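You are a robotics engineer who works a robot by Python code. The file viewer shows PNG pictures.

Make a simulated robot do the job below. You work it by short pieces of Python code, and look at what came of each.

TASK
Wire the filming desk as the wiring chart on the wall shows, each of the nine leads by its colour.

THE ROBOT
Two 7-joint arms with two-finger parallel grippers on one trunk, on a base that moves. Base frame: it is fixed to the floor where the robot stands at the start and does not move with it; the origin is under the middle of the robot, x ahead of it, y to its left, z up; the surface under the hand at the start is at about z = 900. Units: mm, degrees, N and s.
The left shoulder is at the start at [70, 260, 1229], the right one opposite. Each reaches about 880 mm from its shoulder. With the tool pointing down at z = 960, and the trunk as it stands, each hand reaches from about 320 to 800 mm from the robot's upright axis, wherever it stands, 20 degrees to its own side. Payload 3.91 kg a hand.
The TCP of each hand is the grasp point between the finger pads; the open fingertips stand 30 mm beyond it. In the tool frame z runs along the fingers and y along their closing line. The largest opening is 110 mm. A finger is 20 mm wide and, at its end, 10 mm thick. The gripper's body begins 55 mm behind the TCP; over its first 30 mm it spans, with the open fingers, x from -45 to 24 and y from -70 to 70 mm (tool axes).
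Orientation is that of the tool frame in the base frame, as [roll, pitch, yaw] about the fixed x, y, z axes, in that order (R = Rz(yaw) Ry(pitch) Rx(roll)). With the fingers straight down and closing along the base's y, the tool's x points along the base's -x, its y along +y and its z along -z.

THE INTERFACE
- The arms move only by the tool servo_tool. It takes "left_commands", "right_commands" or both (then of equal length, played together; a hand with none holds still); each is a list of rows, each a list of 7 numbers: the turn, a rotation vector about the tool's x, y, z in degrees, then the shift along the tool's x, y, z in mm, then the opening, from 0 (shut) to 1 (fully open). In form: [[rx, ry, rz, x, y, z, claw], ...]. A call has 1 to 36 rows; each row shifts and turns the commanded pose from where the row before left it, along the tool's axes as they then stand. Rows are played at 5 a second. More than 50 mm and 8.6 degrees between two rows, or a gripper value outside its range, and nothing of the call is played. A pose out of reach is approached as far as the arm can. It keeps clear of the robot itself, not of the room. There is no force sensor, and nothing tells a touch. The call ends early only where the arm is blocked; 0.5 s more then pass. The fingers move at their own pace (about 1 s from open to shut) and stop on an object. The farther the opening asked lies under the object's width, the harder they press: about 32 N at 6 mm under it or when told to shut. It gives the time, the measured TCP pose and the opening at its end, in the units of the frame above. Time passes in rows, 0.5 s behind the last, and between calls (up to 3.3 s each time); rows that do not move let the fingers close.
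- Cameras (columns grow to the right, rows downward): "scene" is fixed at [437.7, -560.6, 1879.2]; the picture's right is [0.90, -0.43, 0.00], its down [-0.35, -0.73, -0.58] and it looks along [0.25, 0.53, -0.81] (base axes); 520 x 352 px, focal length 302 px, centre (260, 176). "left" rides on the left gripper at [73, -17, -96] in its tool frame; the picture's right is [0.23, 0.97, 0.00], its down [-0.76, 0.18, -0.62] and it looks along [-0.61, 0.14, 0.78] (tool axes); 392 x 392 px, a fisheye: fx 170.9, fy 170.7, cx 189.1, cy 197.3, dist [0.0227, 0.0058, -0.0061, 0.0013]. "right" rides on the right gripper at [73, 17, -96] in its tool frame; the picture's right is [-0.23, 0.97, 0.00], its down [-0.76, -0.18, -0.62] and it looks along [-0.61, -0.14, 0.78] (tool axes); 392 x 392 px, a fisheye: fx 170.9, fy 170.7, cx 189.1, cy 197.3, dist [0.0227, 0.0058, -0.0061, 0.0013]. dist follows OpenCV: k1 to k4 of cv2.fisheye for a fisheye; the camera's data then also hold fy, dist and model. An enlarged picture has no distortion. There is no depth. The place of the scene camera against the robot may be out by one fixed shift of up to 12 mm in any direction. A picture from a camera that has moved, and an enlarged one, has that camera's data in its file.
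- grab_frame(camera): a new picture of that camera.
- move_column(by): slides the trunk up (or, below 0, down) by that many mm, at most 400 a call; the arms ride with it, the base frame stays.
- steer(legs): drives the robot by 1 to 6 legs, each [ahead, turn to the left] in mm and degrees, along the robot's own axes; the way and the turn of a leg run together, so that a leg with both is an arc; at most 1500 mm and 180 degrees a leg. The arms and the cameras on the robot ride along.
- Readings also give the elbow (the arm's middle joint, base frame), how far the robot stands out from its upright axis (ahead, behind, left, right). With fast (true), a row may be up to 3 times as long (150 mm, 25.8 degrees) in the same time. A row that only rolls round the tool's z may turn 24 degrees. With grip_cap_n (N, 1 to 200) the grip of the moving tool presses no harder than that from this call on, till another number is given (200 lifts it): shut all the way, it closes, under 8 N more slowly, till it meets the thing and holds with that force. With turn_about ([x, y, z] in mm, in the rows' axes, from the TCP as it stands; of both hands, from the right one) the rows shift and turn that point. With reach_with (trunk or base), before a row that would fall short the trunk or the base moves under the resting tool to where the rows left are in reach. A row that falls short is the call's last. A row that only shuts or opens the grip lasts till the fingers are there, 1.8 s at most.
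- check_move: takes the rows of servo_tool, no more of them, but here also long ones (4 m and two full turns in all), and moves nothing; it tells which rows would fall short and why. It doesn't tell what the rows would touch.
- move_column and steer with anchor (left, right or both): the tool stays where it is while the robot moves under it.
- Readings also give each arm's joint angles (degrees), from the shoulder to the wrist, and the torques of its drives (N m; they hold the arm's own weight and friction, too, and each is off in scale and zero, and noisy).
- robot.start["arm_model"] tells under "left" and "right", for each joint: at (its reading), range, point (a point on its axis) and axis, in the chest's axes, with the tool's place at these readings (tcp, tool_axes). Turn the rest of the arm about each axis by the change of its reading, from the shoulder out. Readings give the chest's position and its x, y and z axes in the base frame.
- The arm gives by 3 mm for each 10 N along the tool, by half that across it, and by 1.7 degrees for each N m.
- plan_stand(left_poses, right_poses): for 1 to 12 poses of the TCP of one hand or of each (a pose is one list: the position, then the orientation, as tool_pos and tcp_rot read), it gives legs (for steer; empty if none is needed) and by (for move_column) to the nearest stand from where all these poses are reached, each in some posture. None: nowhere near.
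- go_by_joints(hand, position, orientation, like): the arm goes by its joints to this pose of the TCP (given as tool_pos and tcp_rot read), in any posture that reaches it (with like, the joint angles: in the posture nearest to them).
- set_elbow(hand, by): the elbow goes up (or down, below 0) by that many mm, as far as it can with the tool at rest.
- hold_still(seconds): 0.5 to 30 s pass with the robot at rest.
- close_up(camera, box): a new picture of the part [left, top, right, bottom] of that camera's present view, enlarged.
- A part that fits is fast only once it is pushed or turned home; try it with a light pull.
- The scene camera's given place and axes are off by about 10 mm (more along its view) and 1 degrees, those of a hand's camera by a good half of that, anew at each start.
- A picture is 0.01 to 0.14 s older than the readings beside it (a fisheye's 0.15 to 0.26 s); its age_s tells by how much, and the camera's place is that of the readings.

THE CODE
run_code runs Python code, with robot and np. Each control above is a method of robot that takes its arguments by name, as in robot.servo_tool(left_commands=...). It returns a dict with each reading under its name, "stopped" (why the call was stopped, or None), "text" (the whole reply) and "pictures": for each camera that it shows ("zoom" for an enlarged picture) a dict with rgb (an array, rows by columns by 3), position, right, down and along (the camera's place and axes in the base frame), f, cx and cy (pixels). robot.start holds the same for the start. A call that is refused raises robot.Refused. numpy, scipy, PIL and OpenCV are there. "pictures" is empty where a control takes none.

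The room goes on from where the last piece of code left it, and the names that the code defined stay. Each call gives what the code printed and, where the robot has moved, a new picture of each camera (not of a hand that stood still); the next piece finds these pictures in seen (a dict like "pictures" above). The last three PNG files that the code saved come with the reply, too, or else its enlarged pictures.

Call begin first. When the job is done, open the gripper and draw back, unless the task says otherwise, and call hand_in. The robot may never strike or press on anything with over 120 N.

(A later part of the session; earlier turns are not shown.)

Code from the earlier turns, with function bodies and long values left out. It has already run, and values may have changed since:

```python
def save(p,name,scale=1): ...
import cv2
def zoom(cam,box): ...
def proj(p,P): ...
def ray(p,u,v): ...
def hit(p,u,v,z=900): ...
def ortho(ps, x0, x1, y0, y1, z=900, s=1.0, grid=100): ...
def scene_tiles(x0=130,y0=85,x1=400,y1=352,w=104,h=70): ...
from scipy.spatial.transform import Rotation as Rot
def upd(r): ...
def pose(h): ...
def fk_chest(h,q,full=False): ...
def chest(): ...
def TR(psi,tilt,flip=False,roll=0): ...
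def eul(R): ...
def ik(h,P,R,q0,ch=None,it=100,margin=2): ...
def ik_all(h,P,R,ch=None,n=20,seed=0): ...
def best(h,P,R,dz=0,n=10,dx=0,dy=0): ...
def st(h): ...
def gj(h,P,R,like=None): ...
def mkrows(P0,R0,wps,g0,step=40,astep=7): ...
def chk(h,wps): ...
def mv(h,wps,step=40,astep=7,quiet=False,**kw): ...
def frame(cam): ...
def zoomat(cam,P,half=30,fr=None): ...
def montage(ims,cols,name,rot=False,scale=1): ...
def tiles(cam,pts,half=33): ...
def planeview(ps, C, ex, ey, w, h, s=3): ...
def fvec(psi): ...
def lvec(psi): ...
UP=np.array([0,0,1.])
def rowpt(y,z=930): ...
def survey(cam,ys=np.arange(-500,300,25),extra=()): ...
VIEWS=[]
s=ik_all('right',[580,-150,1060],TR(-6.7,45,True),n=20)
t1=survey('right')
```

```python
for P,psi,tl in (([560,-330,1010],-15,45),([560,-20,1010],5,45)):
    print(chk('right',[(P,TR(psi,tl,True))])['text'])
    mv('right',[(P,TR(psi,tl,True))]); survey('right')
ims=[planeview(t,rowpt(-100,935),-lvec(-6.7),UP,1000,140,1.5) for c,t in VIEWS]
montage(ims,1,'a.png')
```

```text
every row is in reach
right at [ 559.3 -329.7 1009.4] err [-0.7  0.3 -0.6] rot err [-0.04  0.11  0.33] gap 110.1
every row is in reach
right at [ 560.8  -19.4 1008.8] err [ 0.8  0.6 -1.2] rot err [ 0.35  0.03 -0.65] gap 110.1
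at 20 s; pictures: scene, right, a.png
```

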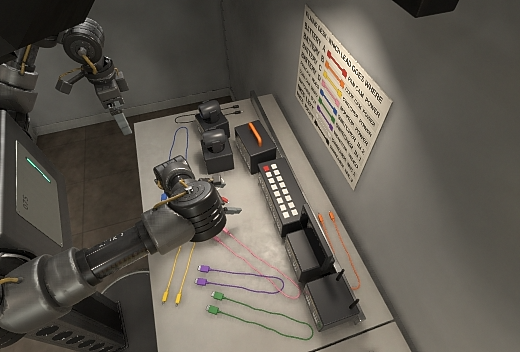

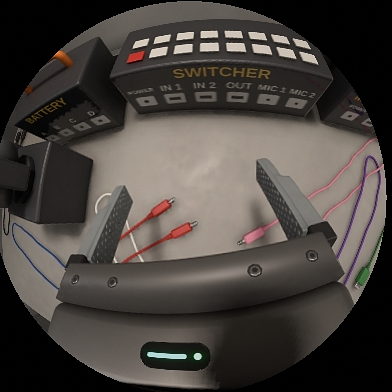

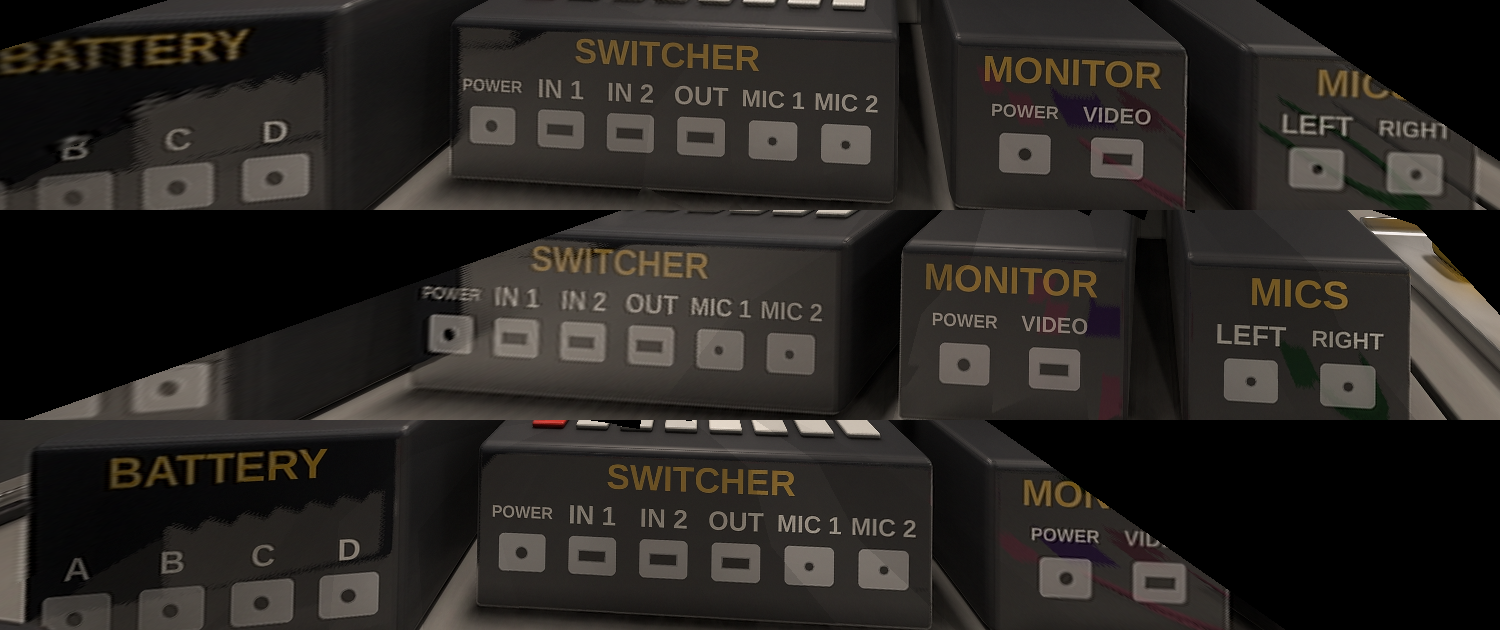

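```python
def tri(rays):
    A=np.zeros((3,3));b=np.zeros(3)
    for o,d in rays:
        d=d/np.linalg.norm(d); M=np.eye(3)-np.outer(d,d); A+=M; b+=M@o
    X=np.linalg.solve(A,b); res=[np.linalg.norm(np.cross(d/np.linalg.norm(d),X-o)) for o,d in rays]
    return X,np.array(res)
picks={'bA':[(2,74,618)],'bB':[(0,73,197),(2,170,610)],'bC':[(0,177,187),(2,261,603)],'bD':[(0,274,178),(1,169,387),(2,348,595)],
'sP':[(0,491,126),(1,449,334),(2,521,552)],'s1':[(0,560,129),(1,515,338),(2,591,556)],'s2':[(0,629,133),(1,581,342),(2,663,559)],
'sO':[(0,700,137),(1,649,346),(2,735,563)],'sM1':[(0,772,141),(1,718,350),(2,809,566)],'sM2':[(0,845,145),(1,789,354),(2,883,570)],
'mP':[(0,1024,154),(1,963,364),(2,1065,578)],'mV':[(0,1117,159),(1,1054,370),(2,1160,582)],'L':[(0,1317,169),(1,1251,381)],'R':[(0,1416,174),(1,1348,387)]}
SOCK={}
for k,v in picks.items():
    rays=[]
    for i,u,w in v:
        Pp=rowpt(-100,935)-lvec(-6.7)*(u/1.5-500)+UP*(70-(w-210*i)/1.5); o=VIEWS[i][1][0]['position']; rays.append((o,Pp-o))
    if len(rays)>1: X,res=tri(rays); SOCK[k]=X; print(k,X,res)
SOCK['bA']=2*SOCK['bB']-SOCK['bC']
```

```text
bB [697.55 189.54 953.51] [2.58 2.58]
bC [696.43 151.76 952.38] [2.69 2.69]
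bD [697.25 115.06 951.11] [1.4  2.55 3.81]
sP [707.95  39.29 949.03] [1.47 2.44 3.84]
s1 [702.42  -0.88 948.01] [1.67 2.38 4.01]
s2 [696.34 -41.56 947.71] [1.6  2.34 3.89]
sO [690.72 -81.85 946.67] [1.54 2.4  3.94]
sM1 [ 684.8  -122.56  946.21] [1.45 2.37 3.81]
sM2 [ 679.3  -162.98  945.05] [1.49 2.43 3.87]
mP [ 665.72 -260.18  943.23] [1.62 2.27 3.75]
mV [ 658.7  -309.54  942.34] [1.61 2.04 3.55]
L [ 645.12 -412.34  942.48] [0.16 0.16]
R [ 637.82 -460.86  942.21] [0.06 0.06]
at 20 s; pictures: none, as the robot has not moved
```

```python
PSI={'b':-0.5,'s':-8.1,'m':-8.0,'L':-8.5,'R':-8.5}
def psi_of(k): return PSI[k[0]]
ims=[planeview(VIEWS[2][1],SOCK[k],-lvec(psi_of(k)),UP,44,44,8) for k in ('bD','sP','s2','sM1')]+[planeview(VIEWS[1][1],SOCK[k],-lvec(psi_of(k)),UP,44,44,8) for k in ('mP','mV','L','R')]
montage(ims,4,'a.png')
```

```text
at 20 s; pictures: a.png
```

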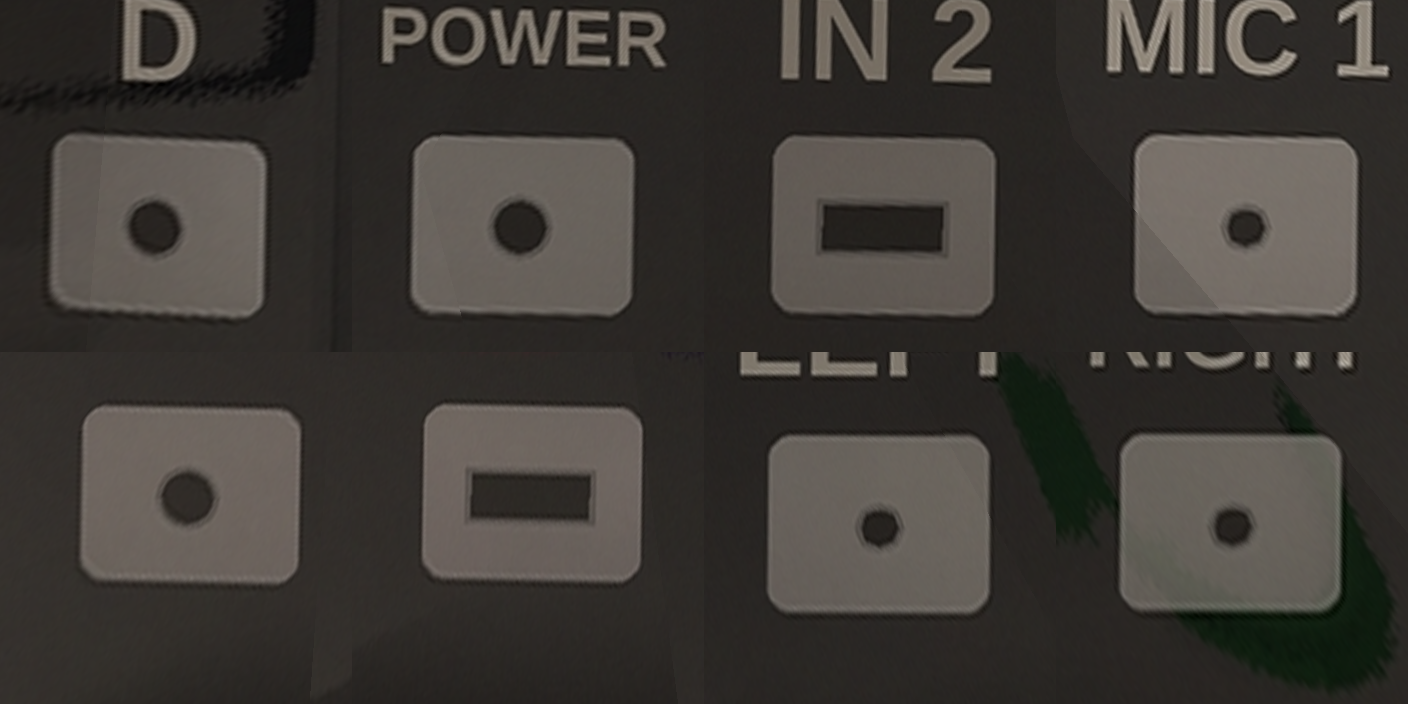

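```python
KIND={'bA':'dc','bB':'dc','bC':'dc','bD':'dc','sP':'dc','mP':'dc','s1':'v','s2':'v','sO':'v','mV':'v','sM1':'a','sM2':'a','L':'a','R':'a','cP':'dc','cV':'v','pP':'dc','pV':'v'}
def templ(kind,w,h,s=8):
    a=(np.arange(int(w*s))+0.5)/s-w/2; b=(np.arange(int(h*s))+0.5)/s-h/2; A,B=np.meshgrid(a,b)
    qx=abs(A)-11; qy=abs(B)-8; dp=np.hypot(np.maximum(qx,0),np.maximum(qy,0))+np.minimum(np.maximum(qx,qy),0)-3
    dh={'dc':np.hypot(A,B)-3.3,'a':np.hypot(A,B)-2.4,'v':np.maximum(abs(A)-7.7,abs(B)-2.9)}[kind]
    sg=lambda d:1/(1+np.exp(np.clip(-d/0.2,-30,30)))
    return (sg(-dp)*sg(dh)).astype(np.float32)
def subpk(M):
    j,i=np.unravel_index(M.argmax(),M.shape); di=dj=0
    if 0<i<M.shape[1]-1: di=0.5*(M[j,i-1]-M[j,i+1])/(M[j,i-1]-2*M[j,i]+M[j,i+1]-1e-9)
    if 0<j<M.shape[0]-1: dj=0.5*(M[j-1,i]-M[j+1,i])/(M[j-1,i]-2*M[j,i]+M[j+1,i]-1e-9)
    return i+di,j+dj,M[j,i]
def detect(ps,k,rng=12,s=8):
    X=SOCK[k]; ex=-lvec(psi_of(k)); W=32+2*rng;H=26+2*rng
    g=planeview(ps,X,ex,UP,W,H,s).astype(np.float32).mean(2)
    i,j,sc=subpk(cv2.matchTemplate(g,templ(KIND[k],32,26),cv2.TM_CCOEFF_NORMED))
    X1=X+ex*(i/s-rng)+UP*(rng-j/s)
    w,h=(22,13) if KIND[k]=='v' else (12,12)
    g=planeview(ps,X1,ex,UP,w+3,h+3,s).astype(np.float32).mean(2)
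    i,j,sc2=subpk(cv2.matchTemplate(g,templ(KIND[k],w,h),cv2.TM_CCOEFF_NORMED))
    return X1+ex*(i/s-1.5)+UP*(1.5-j/s),sc,sc2
def camR(p): 
    M=np.stack([p['right'],p['down'],p['along']],1); U,_,Vt=np.linalg.svd(M); return U@Vt
OBS=[]
def observe(cam,ps,keys=None,vid=None):
    o=ps[0]['position']; R=camR(ps[0]); n=0
    for k in keys or SOCK:
        d=SOCK[k]-o; d/=np.linalg.norm(d)
        if d@fvec(psi_of(k))<0.3: continue
        X,sc,sc2=detect(ps,k)
        if sc>0.75 and sc2>0.88:
            d=R.T@(X-o); OBS.append(dict(cam=cam,o=o,R=R,d=d/np.linalg.norm(d),k=k,v=vid)); n+=1
    return n
def survey(cam,keys=None):
    t=tiles(cam,[SOCK[k] for k in (keys or SOCK)]); VIEWS.append((cam,t)); return t
for P,psi,tl,ro in (([600,-60,1000],30,45,0),([600,-120,1000],-40,40,0),([600,-120,1020],-7,45,30),([600,-120,1020],-7,45,-30),([640,-120,1000],-7,65,0),([560,-150,990],-7,25,0),([520,-150,1100],-7,40,0)):
    c=chk('right',[(P,TR(psi,tl,True,ro))])['text']
    if 'every' not in c: print(P,psi,c); continue
    mv('right',[(P,TR(psi,tl,True,ro))]); robot.hold_still(seconds=0.5); survey('right')
OBS=[]
for i,(c,t) in enumerate(VIEWS): print(i,observe(c,t,vid=i))
```

```text
right at [ 601.6  -60.3 1002.4] err [ 1.6 -0.3  2.4] rot err [-0.12 -0.07  0.06] gap 110.1
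right at [ 601.2 -119.7 1001.1] err [1.2 0.3 1.1] rot err [-0.12  0.1   0.07] gap 110.1
right at [ 598.9 -120.6 1017.2] err [-1.1 -0.6 -2.8] rot err [-0.35 -0.06  0.06] gap 110.1
right at [ 600.5 -120.4 1021.6] err [ 0.5 -0.4  1.6] rot err [ 0.19  0.24 -0.06] gap 110.1
right at [ 640.9 -118.1 1001.4] err [0.9 1.9 1.4] rot err [ 0.06 -0.51  0.47] gap 110.1
right at [ 557.9 -149.9  990. ] err [-2.1  0.1  0. ] rot err [ 0.22  0.28 -0.12] gap 110.1
right at [ 522.3 -152.2 1099.7] err [ 2.3 -2.2 -0.3] rot err [ 0.15 -0.02 -0.37] gap 110.1
0 13
1 7
2 11
3 9
4 10
5 7
6 8
7 9
8 9
9 14
at 37 s; pictures: scene, right, 210_zoom.png, 211_zoom.png, 212_zoom.png
```

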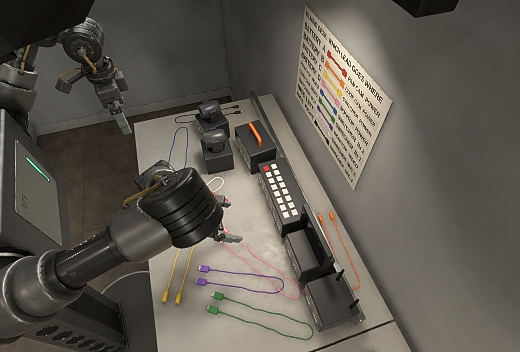

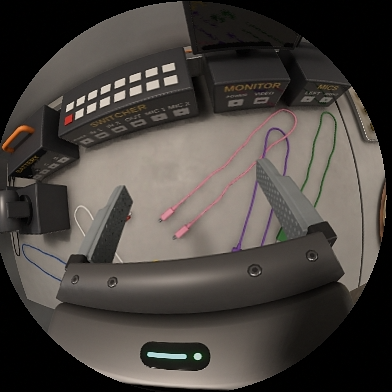

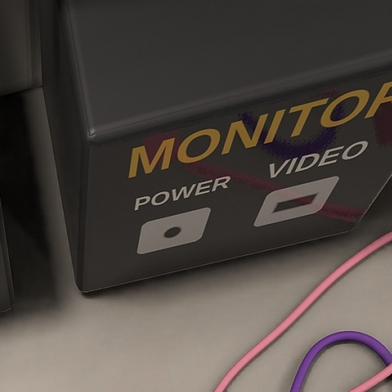

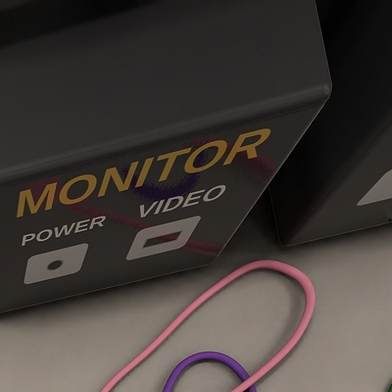

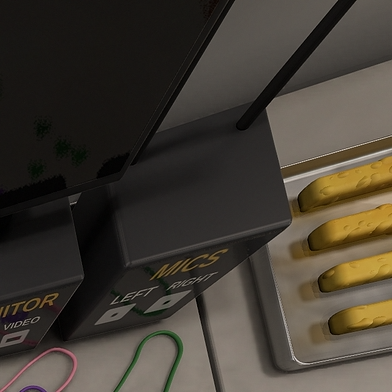

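```python
from scipy.optimize import least_squares
CAL={'right':np.zeros(6),'left':np.zeros(6),'scene':np.zeros(6)}
def BA(obs,sp=0.4,sr=0.1,so=0.0006,verbose=True):
    keys=sorted({o['k'] for o in obs if sum(p['k']==o['k'] for p in obs)>=2}); obs=[o for o in obs if o['k'] in keys]
    cams=sorted({o['cam'] for o in obs}); vs=sorted({o['v'] for o in obs})
    ki=np.array([keys.index(o['k']) for o in obs]); ci=np.array([cams.index(o['cam']) for o in obs]); vi=np.array([vs.index(o['v']) for o in obs])
    O=np.array([o['o'] for o in obs]); RR=np.array([o['R'] for o in obs]); D=np.array([o['d'] for o in obs])
    nk,nc,nv=len(keys),len(cams),len(vs)
    def un(x): return x[:3*nk].reshape(-1,3),x[3*nk:3*nk+6*nc].reshape(-1,6),x[3*nk+6*nc:].reshape(-1,6)
    def res(x):
        X,C,V=un(x); T=C[ci]+V[vi]
        Y=np.einsum('nji,nj->ni',RR,X[ki]-O)-T[:,:3]
        Y=Rot.from_rotvec(np.radians(T[:,3:])).inv().apply(Y); Y/=np.linalg.norm(Y,axis=1)[:,None]
        return np.r_[((Y-D)/so).ravel(),(V/[sp,sp,sp,sr,sr,sr]).ravel(),(C/[6,6,6,1,1,1]).ravel()]
    x0=np.r_[np.array([SOCK[k] for k in keys]).ravel(),np.array([CAL[c] for c in cams]).ravel(),np.zeros(6*nv)]
    s=least_squares(res,x0,loss='soft_l1'); X,C,V=un(s.x)
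    cov=np.linalg.inv(s.jac.T@s.jac); sX,sC,_=un(np.sqrt(np.diag(cov)))
    if verbose:
        print('rms',np.sqrt(np.mean(s.fun[:3*len(obs)]**2)*1.5),'max',abs(s.fun[:3*len(obs)]).max())
        for c,v,e in zip(cams,C,sC): print(c,v,'+-',e)
        for k,v,e in zip(keys,X,sX): print(k,v,'+-',e)
        print('view rms',np.sqrt((V**2).mean(0)))
    return dict(zip(keys,X)),dict(zip(cams,C)),dict(zip(vs,V))
X,C,V=BA(OBS)
for v in V: print(v,V[v])
```

```text
rms 0.398361955222372 max 3.619361773416763
right [-3.3  -6.93  4.71  0.49  0.73 -0.5 ] +- [0.55 0.61 0.78 0.11 0.14 0.14]
L [ 654.63 -414.47  940.39] +- [1.11 1.09 1.42]
R [ 647.94 -463.72  940.32] +- [1.25 1.48 1.69]
bB [710.28 201.9  938.9 ] +- [1.7  2.17 1.85]
bC [709.15 162.28 938.81] +- [1.53 1.66 1.64]
bD [707.85 122.4  938.89] +- [1.4  1.28 1.48]
mP [ 675.89 -262.19  939.86] +- [0.82 0.76 0.91]
mV [ 668.99 -311.26  940.09] +- [0.88 0.8  1.  ]
s1 [712.66   1.96 939.15] +- [1.12 0.65 1.12]
s2 [706.93 -39.48 939.16] +- [1.02 0.59 1.01]
sM1 [ 695.35 -122.37  939.33] +- [0.87 0.63 0.87]
sM2 [ 689.54 -163.77  939.52] +- [0.83 0.67 0.85]
sO [701.29 -80.83 939.04] +- [0.94 0.6  0.93]
sP [718.44  43.37 939.15] +- [1.24 0.79 1.24]
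view rms [0.48 0.43 0.52 0.12 0.07 0.06]
0 [-0.05  0.42  0.74 -0.34  0.04  0.07]
1 [ 0.28  0.   -0.34 -0.   -0.01 -0.04]
2 [-1.26 -0.05 -0.99  0.07  0.08 -0.07]
3 [ 0.04  0.14  0.08 -0.05  0.06  0.05]
4 [ 0.38  0.1  -0.22  0.02  0.08  0.03]
5 [-0.02 -0.9  -0.02  0.08 -0.05 -0.02]
6 [ 0.49 -0.18  0.16  0.03 -0.02  0.  ]
7 [-0.21  0.76  0.21 -0.11 -0.08 -0.01]
8 [-0.4  -0.02 -0.35  0.05  0.01 -0.1 ]
9 [ 0.04 -0.45  0.87  0.02 -0.14  0.07]
at 37 s; pictures: none, as the robot has not moved
```

```python
SOCK.update(X); CAL.update(C); SOCK['bA']=2*SOCK['bB']-SOCK['bC']
def fix(p,cam):
    c=CAL[cam]; R=camR(p); q=dict(p); q['raw']=(p['position'],R); q['position']=p['position']+R@c[:3]
    R2=R@Rot.from_rotvec(np.radians(c[3:])).as_matrix(); q['right'],q['down'],q['along']=R2.T; q['cam']=cam; return q
def zoom(cam,box): return fix(robot.close_up(camera=cam,box=[float(b) for b in box])['pictures']['zoom'],cam)
def frame(cam): return fix(list(robot.grab_frame(camera=cam)['pictures'].values())[0],cam)
def observe(cam,ps,keys=None,vid=None):
    o,R=ps[0].get('raw',(ps[0]['position'],camR(ps[0]))); o2=ps[0]['position']; R2=camR(ps[0]); n=0
    for k in keys or SOCK:
        d=SOCK[k]-o2; d/=np.linalg.norm(d)
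        if d@fvec(psi_of(k))<0.3: continue
        X,sc,sc2=detect(ps,k)
        if sc>0.75 and sc2>0.88:
            d=R2.T@(X-o2); OBS.append(dict(cam=cam,o=o,R=R,d=d/np.linalg.norm(d),k=k,v=vid)); n+=1
    return n
mv('right',[([500,-380,1120],TR(-15,25,True))])
w=[([420,200,1200],TR(30,0)),([450,200,1180],TR(100,0)),([470,220,1180],TR(0,0,True)),([500,150,1120],TR(0,35,True))]
print(chk('left',w)['text'])
```

```text
right at [ 498.4 -379.8 1121.7] err [-1.6  0.2  1.7] rot err [-0.3   0.29  0.13] gap 110.1
every row is in reach
at 40 s; pictures: scene, right
```

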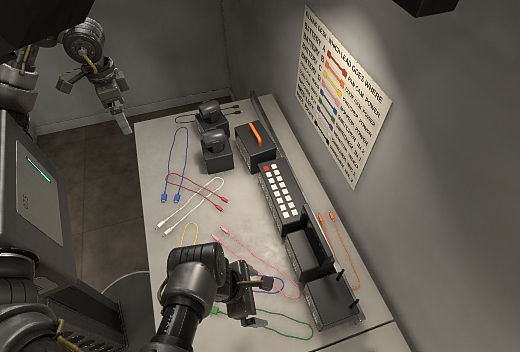

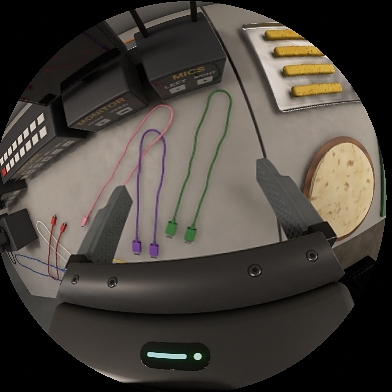

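```python
BASE=scene_tiles(w=88,h=60)
mv('left',w); st('left'); robot.hold_still(seconds=0.5)
fr=frame('left'); save(fr,'a.png',2)
```

```text
left at [ 500.7  147.8 1121.9] err [ 0.7 -2.2  1.9] rot err [-0.16  0.   -0.11] gap 110.0
left [ 500.7  147.8 1121.9] [179.8 -35.    0. ] gap 110.0 q [114.7, 14.9, -118.5, 131.4, -72.2, -27.8, 24.7]
at 48 s; pictures: scene, left, a.png
```

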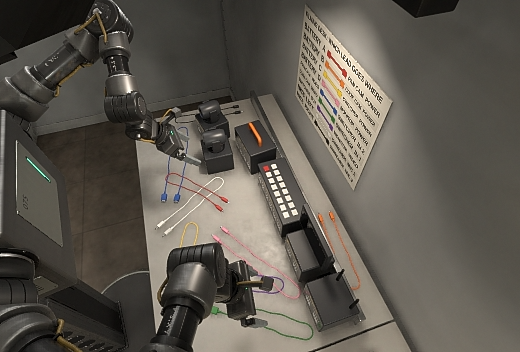

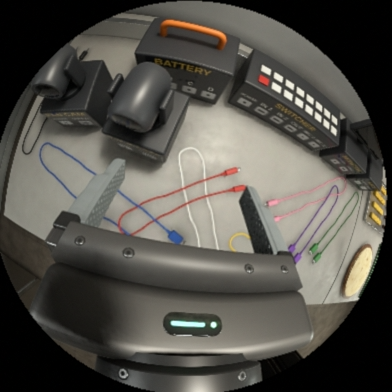

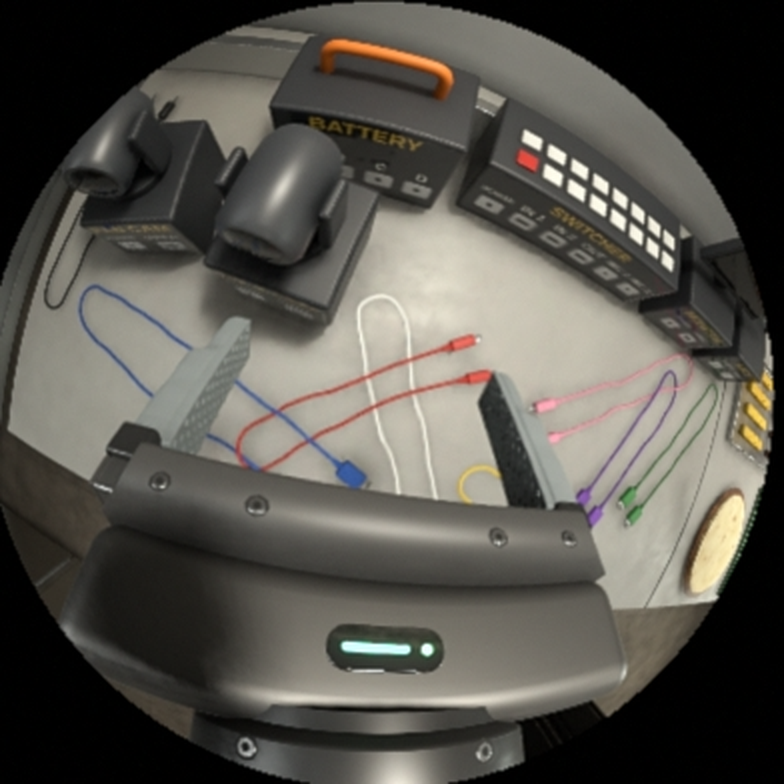

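```python
n0=len(VIEWS); survey('left')
for P,psi,tl,ro in (([560,0,1040],-7,45,0),([600,-40,1010],-40,42,0),([590,-20,1030],25,45,0),([590,-40,1040],-7,45,28),([590,-40,1040],-7,45,-28),([640,-30,1010],-7,62,0),([560,-20,1000],-7,25,0)):
    c=chk('left',[(P,TR(psi,tl,True,ro))])['text']
    if 'every' not in c: print(P,psi,c); continue
    mv('left',[(P,TR(psi,tl,True,ro))]); robot.hold_still(seconds=0.5); survey('left')
for i in range(n0,len(VIEWS)): print(i,observe('left',VIEWS[i][1],vid=i))
X,C,V=BA([o for o in OBS if o['v']>2 or o['v']==1])
save(frame('left'),'a.png')
```

```text
left at [ 560.7    0.2 1038.8] err [ 0.7  0.2 -1.2] rot err [ 0.2  -0.12  0.31] gap 110.0
left at [ 599.2  -42.4 1010.1] err [-0.8 -2.4  0.1] rot err [-0.13 -0.15 -0.4 ] gap 110.0
left at [ 590.3  -19.5 1028.6] err [ 0.3  0.5 -1.4] rot err [-0.02  0.21  0.07] gap 110.0
left at [ 590.   -39.2 1041.9] err [0.  0.8 1.9] rot err [-0.06 -0.04 -0.18] gap 110.0
left at [ 590.5  -40.7 1038.3] err [ 0.5 -0.7 -1.7] rot err [-0.02 -0.08  0.21] gap 110.0
left at [ 638.7  -30.9 1010.8] err [-1.3 -0.9  0.8] rot err [-0.14  0.42 -0.05] gap 110.0
left at [558.8 -19.  999.5] err [-1.2  1.  -0.5] rot err [ 0.26 -0.13  0.13] gap 110.0
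10 0
11 0
12 2
13 0
14 0
15 0
16 4
17 0
rms 0.3804683622620985 max 2.7362886958596606
left [ 2.13 -6.58 -4.32  0.48 -0.57 -0.9 ] +- [1.89 2.86 4.37 0.69 0.71 0.29]
right [-3.08 -7.07  4.38  0.47  0.7  -0.4 ] +- [0.55 0.58 0.75 0.11 0.14 0.13]
L [ 653.94 -414.8   940.76] +- [1.24 1.19 1.75]
R [ 646.84 -463.43  941.4 ] +- [1.49 1.86 2.32]
bA [711.45 240.37 940.28] +- [ 5.06 10.67  7.43]
bB [711.18 202.75 938.88] +- [1.6  2.4  1.95]
bC [710.08 163.27 938.55] +- [1.38 1.74 1.69]
bD [709.02 123.84 938.13] +- [1.26 1.44 1.61]
mP [ 675.87 -262.72  939.65] +- [0.8  0.74 0.88]
mV [ 668.82 -311.83  939.98] +- [0.87 0.79 0.99]
s1 [713.49   2.4  938.55] +- [1.02 0.64 1.15]
s2 [707.65 -39.26 938.56] +- [0.92 0.56 1.  ]
sM1 [ 695.79 -122.57  938.86] +- [0.79 0.6  0.82]
sM2 [ 689.82 -164.12  939.13] +- [0.76 0.65 0.79]
sO [701.99 -80.74 938.32] +- [0.85 0.57 0.9 ]
sP [719.31  43.94 938.65] +- [1.14 0.83 1.31]
view rms [0.25 0.39 0.2  0.05 0.06 0.05]
at 64 s; pictures: scene, left, a.png
```

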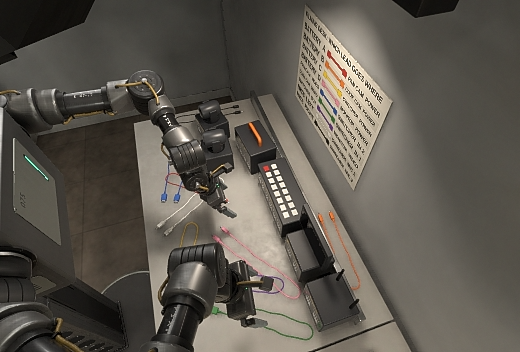

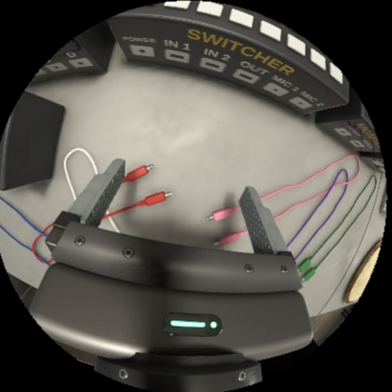

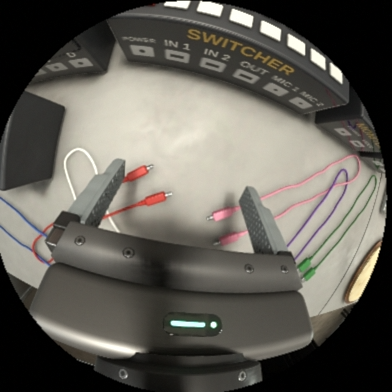

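```python
def refix(p,cam):
    q=dict(p)
    if 'raw' in p: q['position']=p['raw'][0]; q['right'],q['down'],q['along']=p['raw'][1].T
    return fix(q,cam)
CAL['left']=C['left']
for it in range(2):
    OBS=[]
    for i,(c,t) in enumerate(VIEWS):
        t=[refix(p,c) for p in t]; VIEWS[i]=(c,t); print(observe(c,t,vid=i),end=' ')
    print()
    X,C,V=BA([o for o in OBS if o['v']>2 or o['v']==1],verbose=it==1); CAL.update(C); SOCK.update(X)
save(planeview(VIEWS[11][1],SOCK['s1'],-lvec(-8),UP,400,80,3.5),'a.png')
```

```text
13 7 12 10 11 7 8 8 10 14 8 13 9 12 11 8 9 11 
13 7 12 10 11 7 8 9 10 14 8 13 9 12 11 8 9 11 
rms 0.4335450447904998 max 3.5755257747389453
left [ 3.35 -5.65 -8.09  0.67 -0.17 -0.76] +- [0.55 0.54 0.67 0.11 0.1  0.11]
right [-2.33 -6.68  3.51  0.45  0.7  -0.31] +- [0.55 0.54 0.65 0.11 0.1  0.11]
L [ 653.06 -416.15  940.63] +- [0.91 1.13 1.21]
R [ 645.59 -464.59  941.74] +- [1.05 1.59 1.55]
bA [713.82 245.76 937.2 ] +- [1.14 1.53 1.42]
bB [711.93 204.42 938.11] +- [0.91 0.97 1.04]
bC [710.5  164.06 938.2 ] +- [0.81 0.73 0.87]
bD [709.18 123.93 938.1 ] +- [0.75 0.66 0.81]
mP [ 675.01 -263.74  940.06] +- [0.69 0.63 0.84]
mV [ 667.84 -312.9   940.38] +- [0.74 0.74 0.93]
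s1 [713.5    2.04 938.55] +- [0.66 0.54 0.7 ]
s2 [707.47 -39.83 938.7 ] +- [0.64 0.51 0.68]
sM1 [ 695.29 -123.4   939.17] +- [0.62 0.5  0.68]
sM2 [ 689.25 -165.02  939.42] +- [0.63 0.52 0.71]
sO [701.39 -81.63 938.93] +- [0.62 0.5  0.67]
sP [719.61  44.   938.33] +- [0.7  0.58 0.74]
view rms [0.42 0.31 0.23 0.11 0.06 0.04]
at 64 s; pictures: a.png
```

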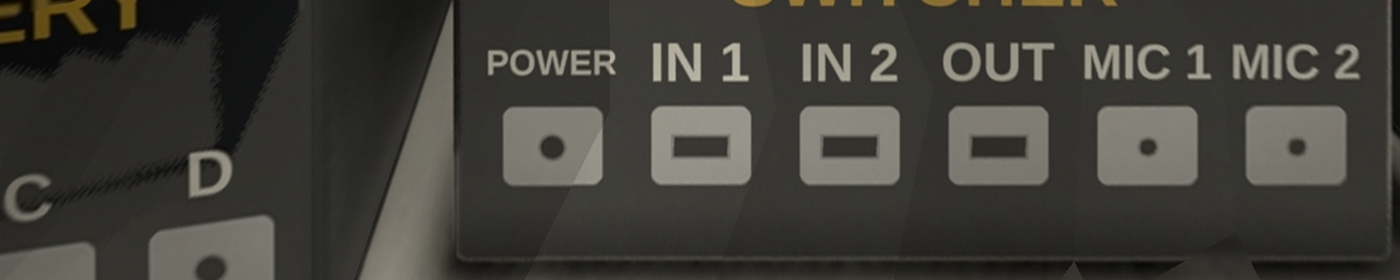

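```python
PSI.update({'b':-2.2,'s':-8.3,'m':-8.3,'L':-8.7,'R':-8.7,'c':-12,'p':5})
CV=[]
pts=[[580,200,940],[580,250,940],[620,370,940],[620,420,940]]
for wps in ([([480,20,1060],TR(-7,30,True)),([470,180,1020],TR(0,35,True))],[([480,340,1020],TR(0,35,True))],[([500,440,1020],TR(-10,35,True))]):
    c=chk('left',wps)['text']
    if 'every' not in c: print(c); continue
    mv('left',wps); robot.hold_still(seconds=0.5); CV.append((frame('left'),tiles('left',pts)))
montage([planeview([f]+t,[600,320,960],-lvec(0),UP,450,160,3) for f,t in CV],1,'a.png')
montage([f for f,t in CV],3,'b.png',scale=1.2)
```

```text
left at [ 474.4  182.7 1017.7] err [ 4.4  2.7 -2.3] rot err [-0.  -0.4 -0.2] gap 110.0
left at [ 477.9  337.9 1020.6] err [-2.1 -2.1  0.6] rot err [-0.25  0.2  -0.07] gap 110.0
left at [ 498.3  442.8 1020.1] err [-1.7  2.8  0.1] rot err [ 0.16 -0.03  0.01] gap 110.0
at 72 s; pictures: scene, left, a.png, b.png
```

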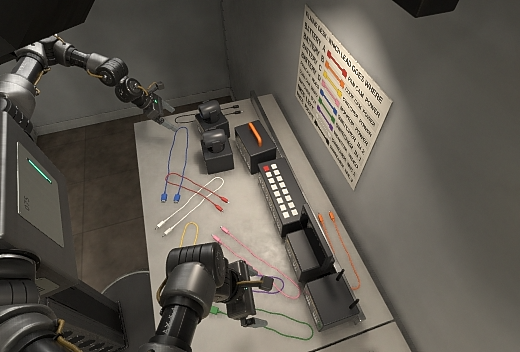

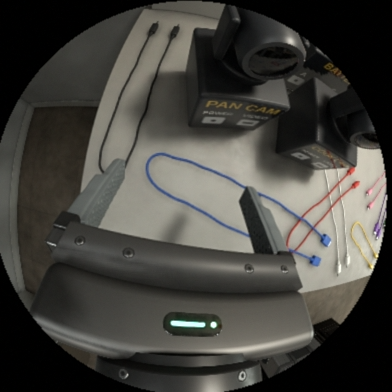

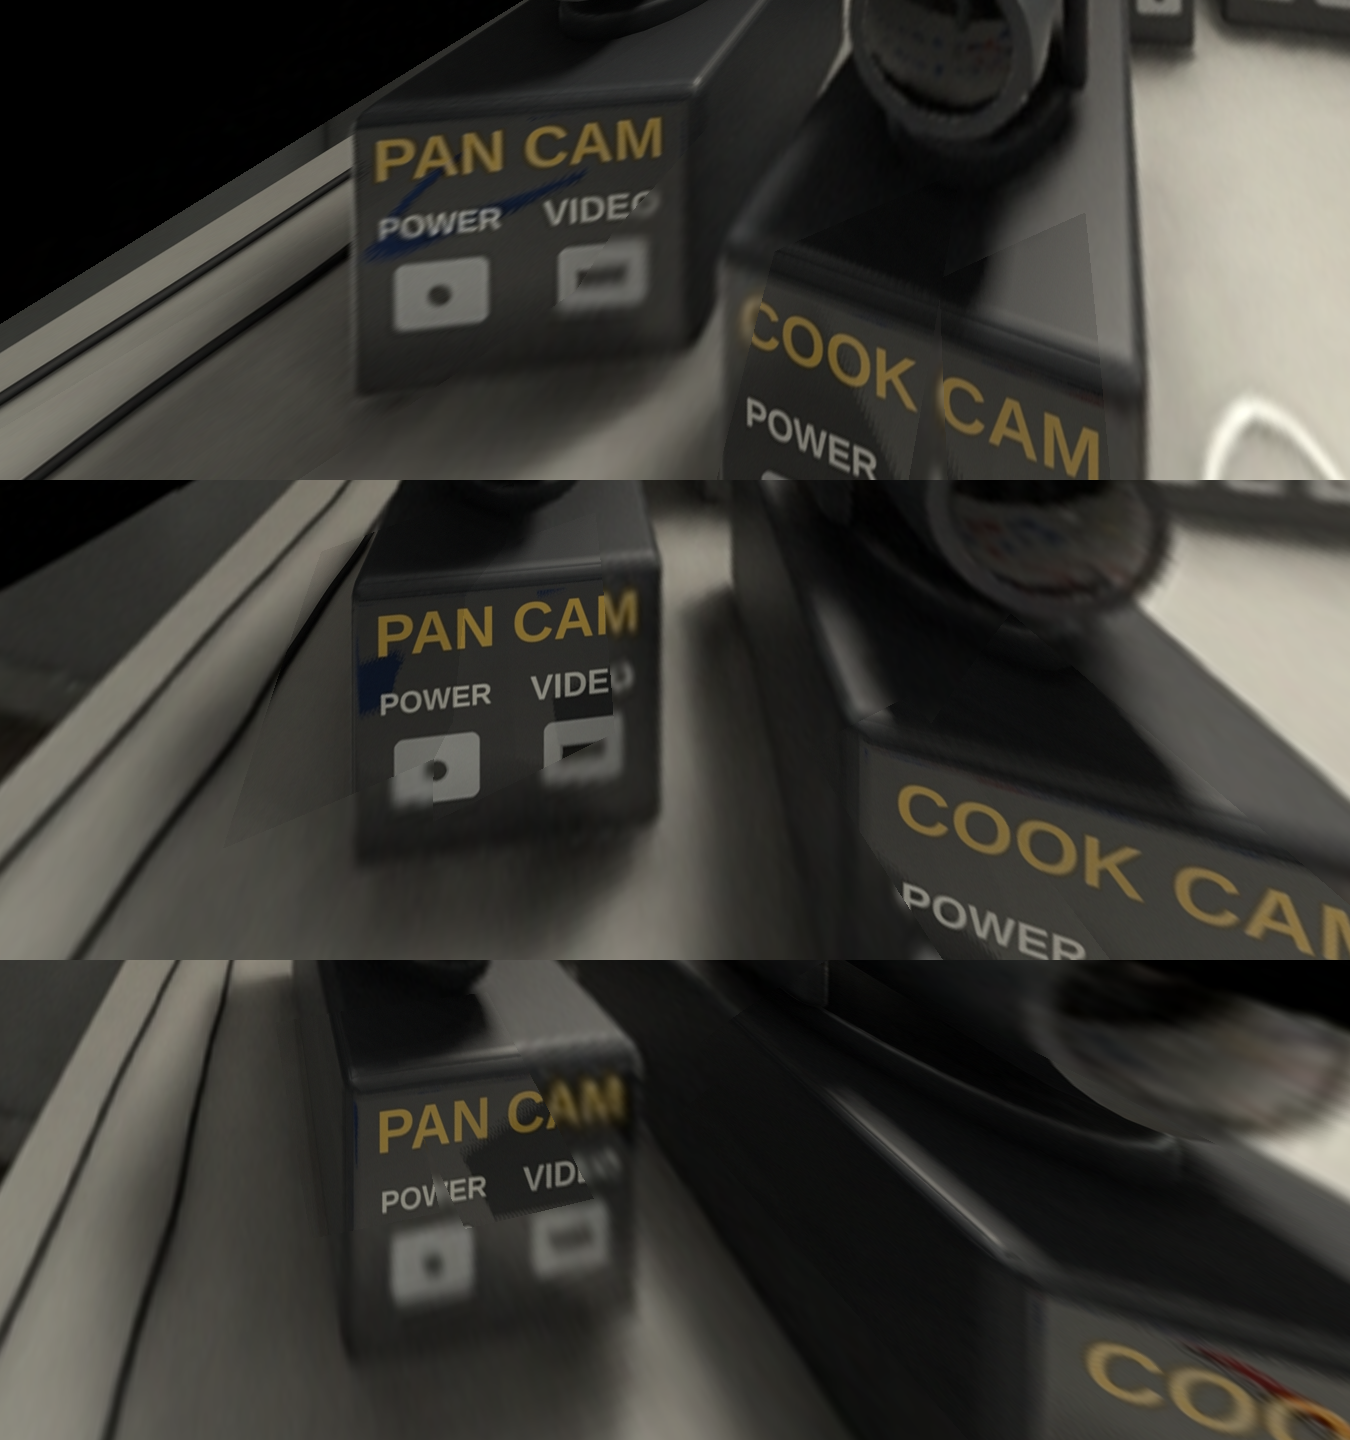

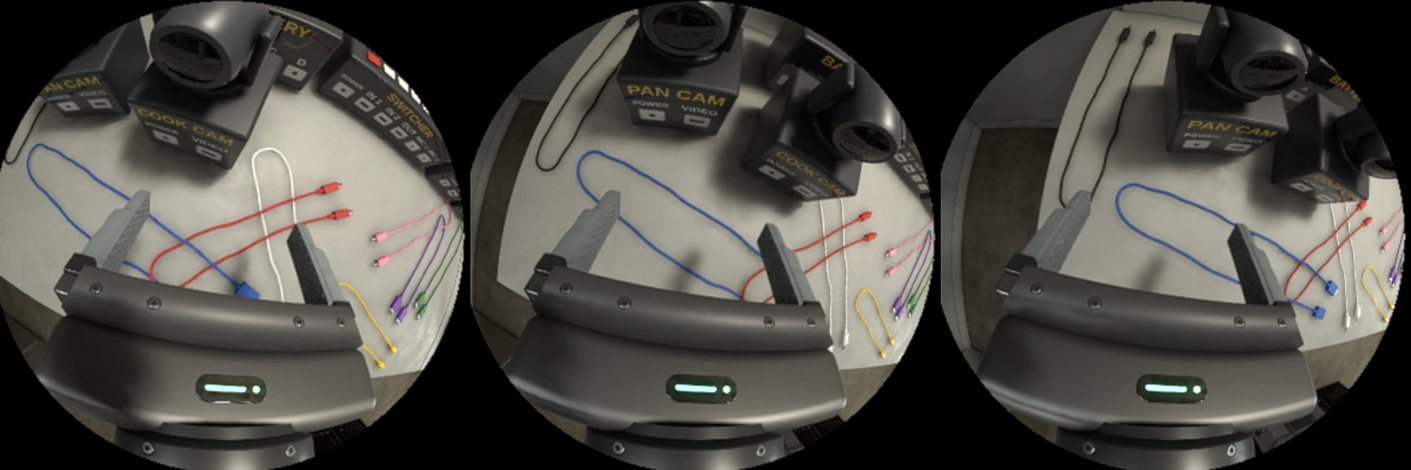

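```python
pk={'cP':[(166,137),(772,177)],'cV':[(210,153),(805,193)],'pP':[(67,105),(651,115),(1195,145)],'pV':[(101,103),(699,121),(1241,146)]}
for k,v in pk.items():
    X,res=tri([(CV[i][0]['position'],ray(CV[i][0],u/1.2-392*i-0.4,w/1.2-0.4)) for i,(u,w) in enumerate(v)]); SOCK[k]=X; print(k,X,res)
def psi2(a,b):
    d=SOCK[a]-SOCK[b]; return np.degrees(np.arctan2(d[1],d[0]))-90
PSI['c']=psi2('cP','cV');PSI['p']=psi2('pP','pV'); print(PSI)
n0=len(VIEWS)
for wps in ([([500,440,1020],TR(-10,35,True))],[([490,370,1000],TR(5,35,True))],[([470,270,1010],TR(-10,35,True))],[([470,170,1000],TR(-10,35,True))]):
    mv('left',wps); robot.hold_still(seconds=0.5); survey('left',['cP','cV','pP','pV','bA','bD','sP','s2'])
for i in range(n0,len(VIEWS)): print(i,observe('left',VIEWS[i][1],vid=i))
X,C,V=BA([o for o in OBS if o['v']>2 or o['v']==1]); CAL.update(C); SOCK.update(X)
PSI['c']=psi2('cP','cV');PSI['p']=psi2('pP','pV'); print(PSI)
save(frame('left'),'a.png',2)
```

```text
cP [565.96 253.28 941.7 ] [2.41 2.41]
cV [559.22 203.69 940.  ] [0.8 0.8]
pP [601.08 402.29 940.84] [1.96 0.83 2.69]
pV [605.07 348.13 941.99] [0.33 0.51 0.22]
{'b': -2.2, 's': -8.3, 'm': -8.3, 'L': -8.7, 'R': -8.7, 'c': np.float64(-7.738696330253418), 'p': np.float64(4.210445070788552)}
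left at [ 500.4  438.7 1020.5] err [ 0.4 -1.3  0.5] rot err [ 0.24 -0.04  0.17] gap 110.0
left at [487.2 369.9 998.9] err [-2.8 -0.1 -1.1] rot err [-0.35  0.27  0.07] gap 110.0
left at [ 472.6  269.4 1010.4] err [ 2.6 -0.6  0.4] rot err [ 0.06 -0.11 -0.14] gap 110.0
left at [ 470.1  170.7 1000.3] err [0.1 0.7 0.3] rot err [-0.02 -0.1  -0.1 ] gap 110.0
18 3
19 4
20 10
21 13
rms 0.4020187072128051 max 3.6116851224448263
left [ 3.55 -5.87 -7.49  0.63 -0.24 -0.71] +- [0.48 0.54 0.65 0.11 0.07 0.07]
right [-2.48 -6.5   3.8   0.44  0.61 -0.27] +- [0.51 0.54 0.64 0.11 0.09 0.08]
L [ 652.89 -415.73  939.88] +- [0.85 1.17 1.12]
R [ 645.54 -464.43  940.62] +- [0.99 1.63 1.46]
bA [712.66 242.7  939.39] +- [0.69 0.73 0.81]
bB [711.09 202.32 939.78] +- [0.73 0.82 0.9 ]
bC [709.78 162.53 939.6 ] +- [0.66 0.65 0.78]
bD [708.45 122.72 939.41] +- [0.63 0.58 0.72]
cP [566.52 254.45 939.2 ] +- [0.63 0.6  0.78]
mP [ 674.78 -263.14  939.8 ] +- [0.7  0.58 0.81]
mV [ 667.65 -312.33  939.95] +- [0.73 0.72 0.89]
pP [599.62 400.55 939.48] +- [0.71 0.61 0.96]
pV [603.06 350.59 939.62] +- [0.69 0.6  0.89]
s1 [712.87   1.81 939.41] +- [0.6  0.5  0.65]
s2 [706.92 -39.81 939.39] +- [0.6  0.47 0.65]
sM1 [ 694.9  -123.    939.49] +- [0.62 0.43 0.67]
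sM2 [ 688.92 -164.51  939.56] +- [0.64 0.44 0.7 ]
sO [700.93 -81.39 939.43] +- [0.61 0.44 0.66]
sP [718.87  43.43 939.4 ] +- [0.61 0.53 0.67]
view rms [0.56 0.32 0.36 0.09 0.05 0.05]
{'b': -2.2, 's': -8.3, 'm': -8.3, 'L': -8.7, 'R': -8.7, 'c': np.float64(-8.180567746191784), 'p': np.float64(3.9413131670755064)}
at 78 s; pictures: scene, left, a.png
```

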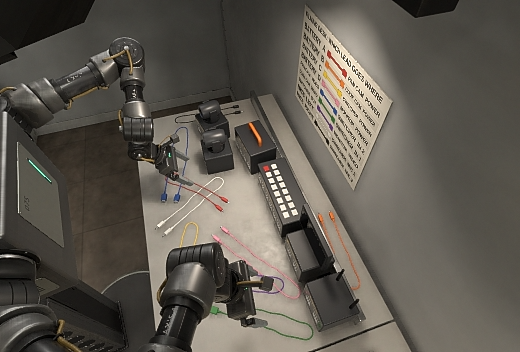

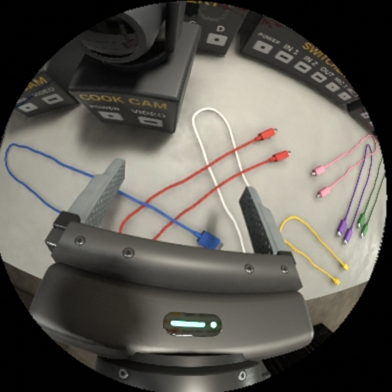

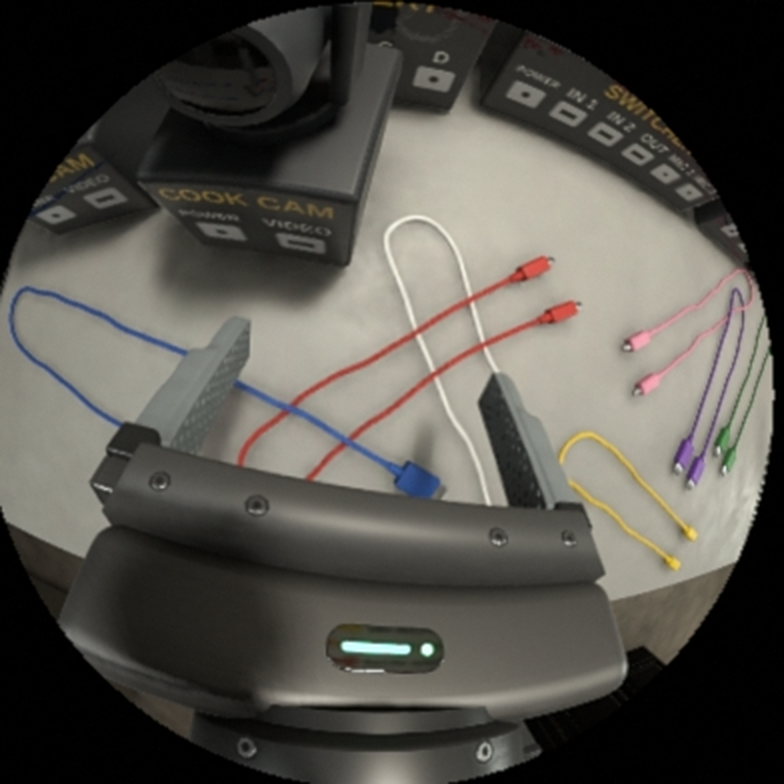

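```python
mv('left',[([500,80,1000],TR(-10,35,True))]); robot.hold_still(seconds=0.5)
A1=tiles('left',[[565,15,910],[410,115,910],[535,-80,910],[600,100,910]])
w=[([520,-120,1060],TR(0,30,True)),([540,-90,990],TR(0,30,True))]
print(chk('right',w)['text'])
mv('right',w); robot.hold_still(seconds=0.5)
A2=tiles('right',[[565,15,910],[410,115,910],[535,-80,910],[600,100,910]])
def pv_top(ps,C,psi=0,w=80,h=80,s=6): return planeview(ps,C,-lvec(psi),fvec(psi),w,h,s)
montage([pv_top(A,[560,20,z],0,90,80,5) for A in (A1,A2) for z in (905,912,919)],3,'a.png')
P,R=pose('right'); save(zoomat('left',P+R@[0,0,-10],50),'b.png',2)
```

```text
left at [ 500.6   78.8 1000. ] err [ 0.6 -1.2  0. ] rot err [ 0.06 -0.11 -0.14] gap 110.0
every row is in reach
right at [540.1 -86.4 989.8] err [ 0.1  3.6 -0.2] rot err [ 0.17  0.1  -0.  ] gap 110.1
at 83 s; pictures: scene, right, left, a.png, b.png
```

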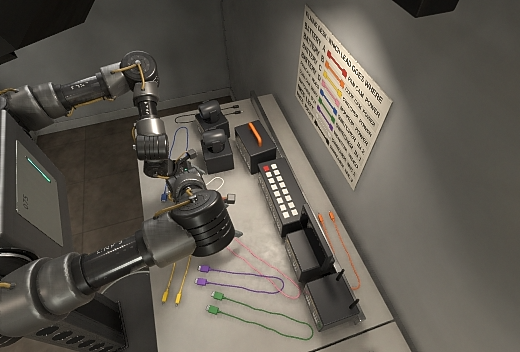

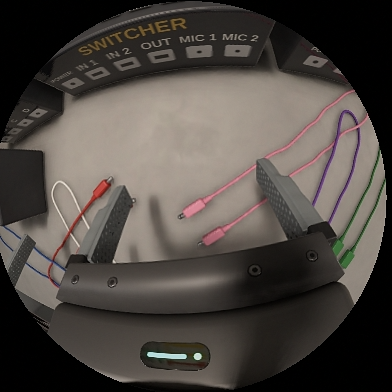

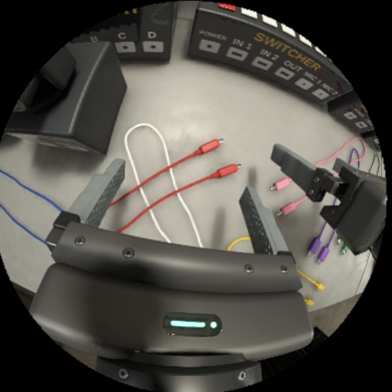

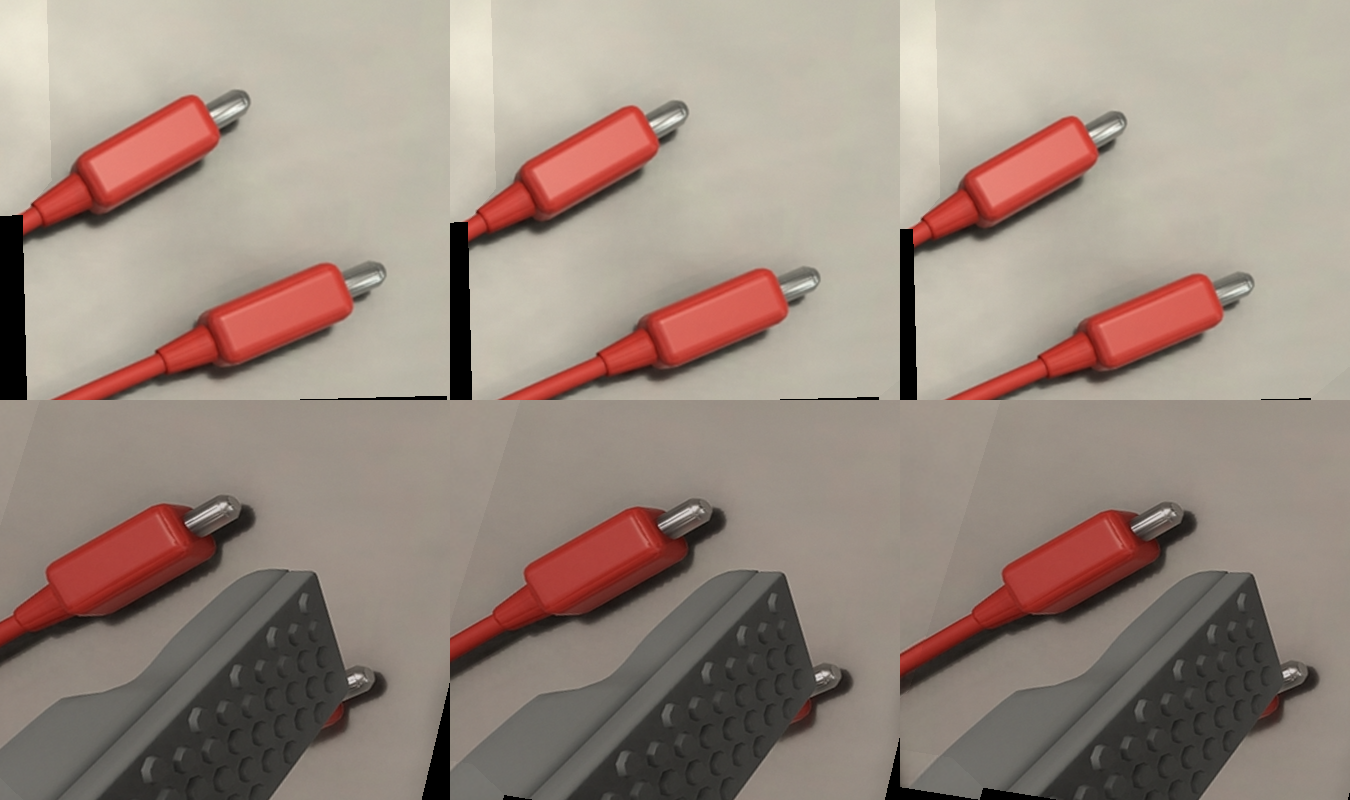

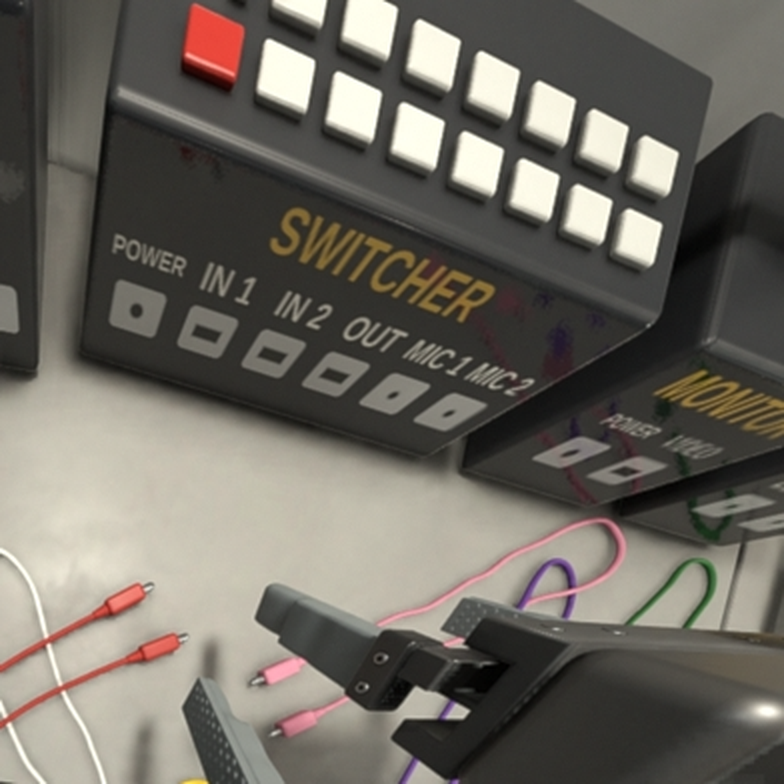

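```python
def grid(im,w,h,s,step=10,lab=True,x0=0,y0=0):
    o=im.copy(); im=im.copy()
    for a in np.arange(np.ceil((x0-w/2)/step)*step,x0+w/2,step):
        c=int(round((a-x0+w/2)*s-0.5)); cv2.line(o,(c,0),(c,o.shape[0]),(0,255,255),1)
        if lab: cv2.putText(im,'%g'%a,(c+2,11),0,0.38,(0,255,255),1); cv2.putText(o,'%g'%a,(c+2,11),0,0.38,(0,255,255),1)
    for b in np.arange(np.ceil((y0-h/2)/step)*step,y0+h/2,step):
        r=int(round((h/2-(b-y0))*s-0.5)); cv2.line(o,(0,r),(o.shape[1],r),(0,255,255),1)
        if lab: cv2.putText(im,'%g'%b,(1,r-2),0,0.38,(0,255,255),1); cv2.putText(o,'%g'%b,(1,r-2),0,0.38,(0,255,255),1)
    return cv2.addWeighted(im,0.72,o,0.28,0)
P,R=pose('right')
t=tiles('left',[P+R@[0,-60,z] for z in(20,-20,-60)])
a=grid(planeview(t,P+R@[0,-62,-20],R[:,2],R[:,0],120,80,6),120,80,6,x0=-20)
t=tiles('right',[P+R@[0,55,z] for z in(20,0,-20)])
b=grid(planeview(t,P+R@[0,55,-20],R[:,2],R[:,0],120,80,6),120,80,6,x0=-20)
c=grid(planeview(t,P+R@[10,55,-20],R[:,2],R[:,1],120,80,6),120,80,6,x0=-20,y0=55)
t=tiles('right',[P+R@[0,-55,z] for z in(20,0,-20)])
d=grid(planeview(t,P+R@[0,-55,-20],R[:,2],R[:,0],120,80,6),120,80,6,x0=-20)
montage([a,b,c,d],2,'a.png')
```

```text
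at 83 s; pictures: a.png
```

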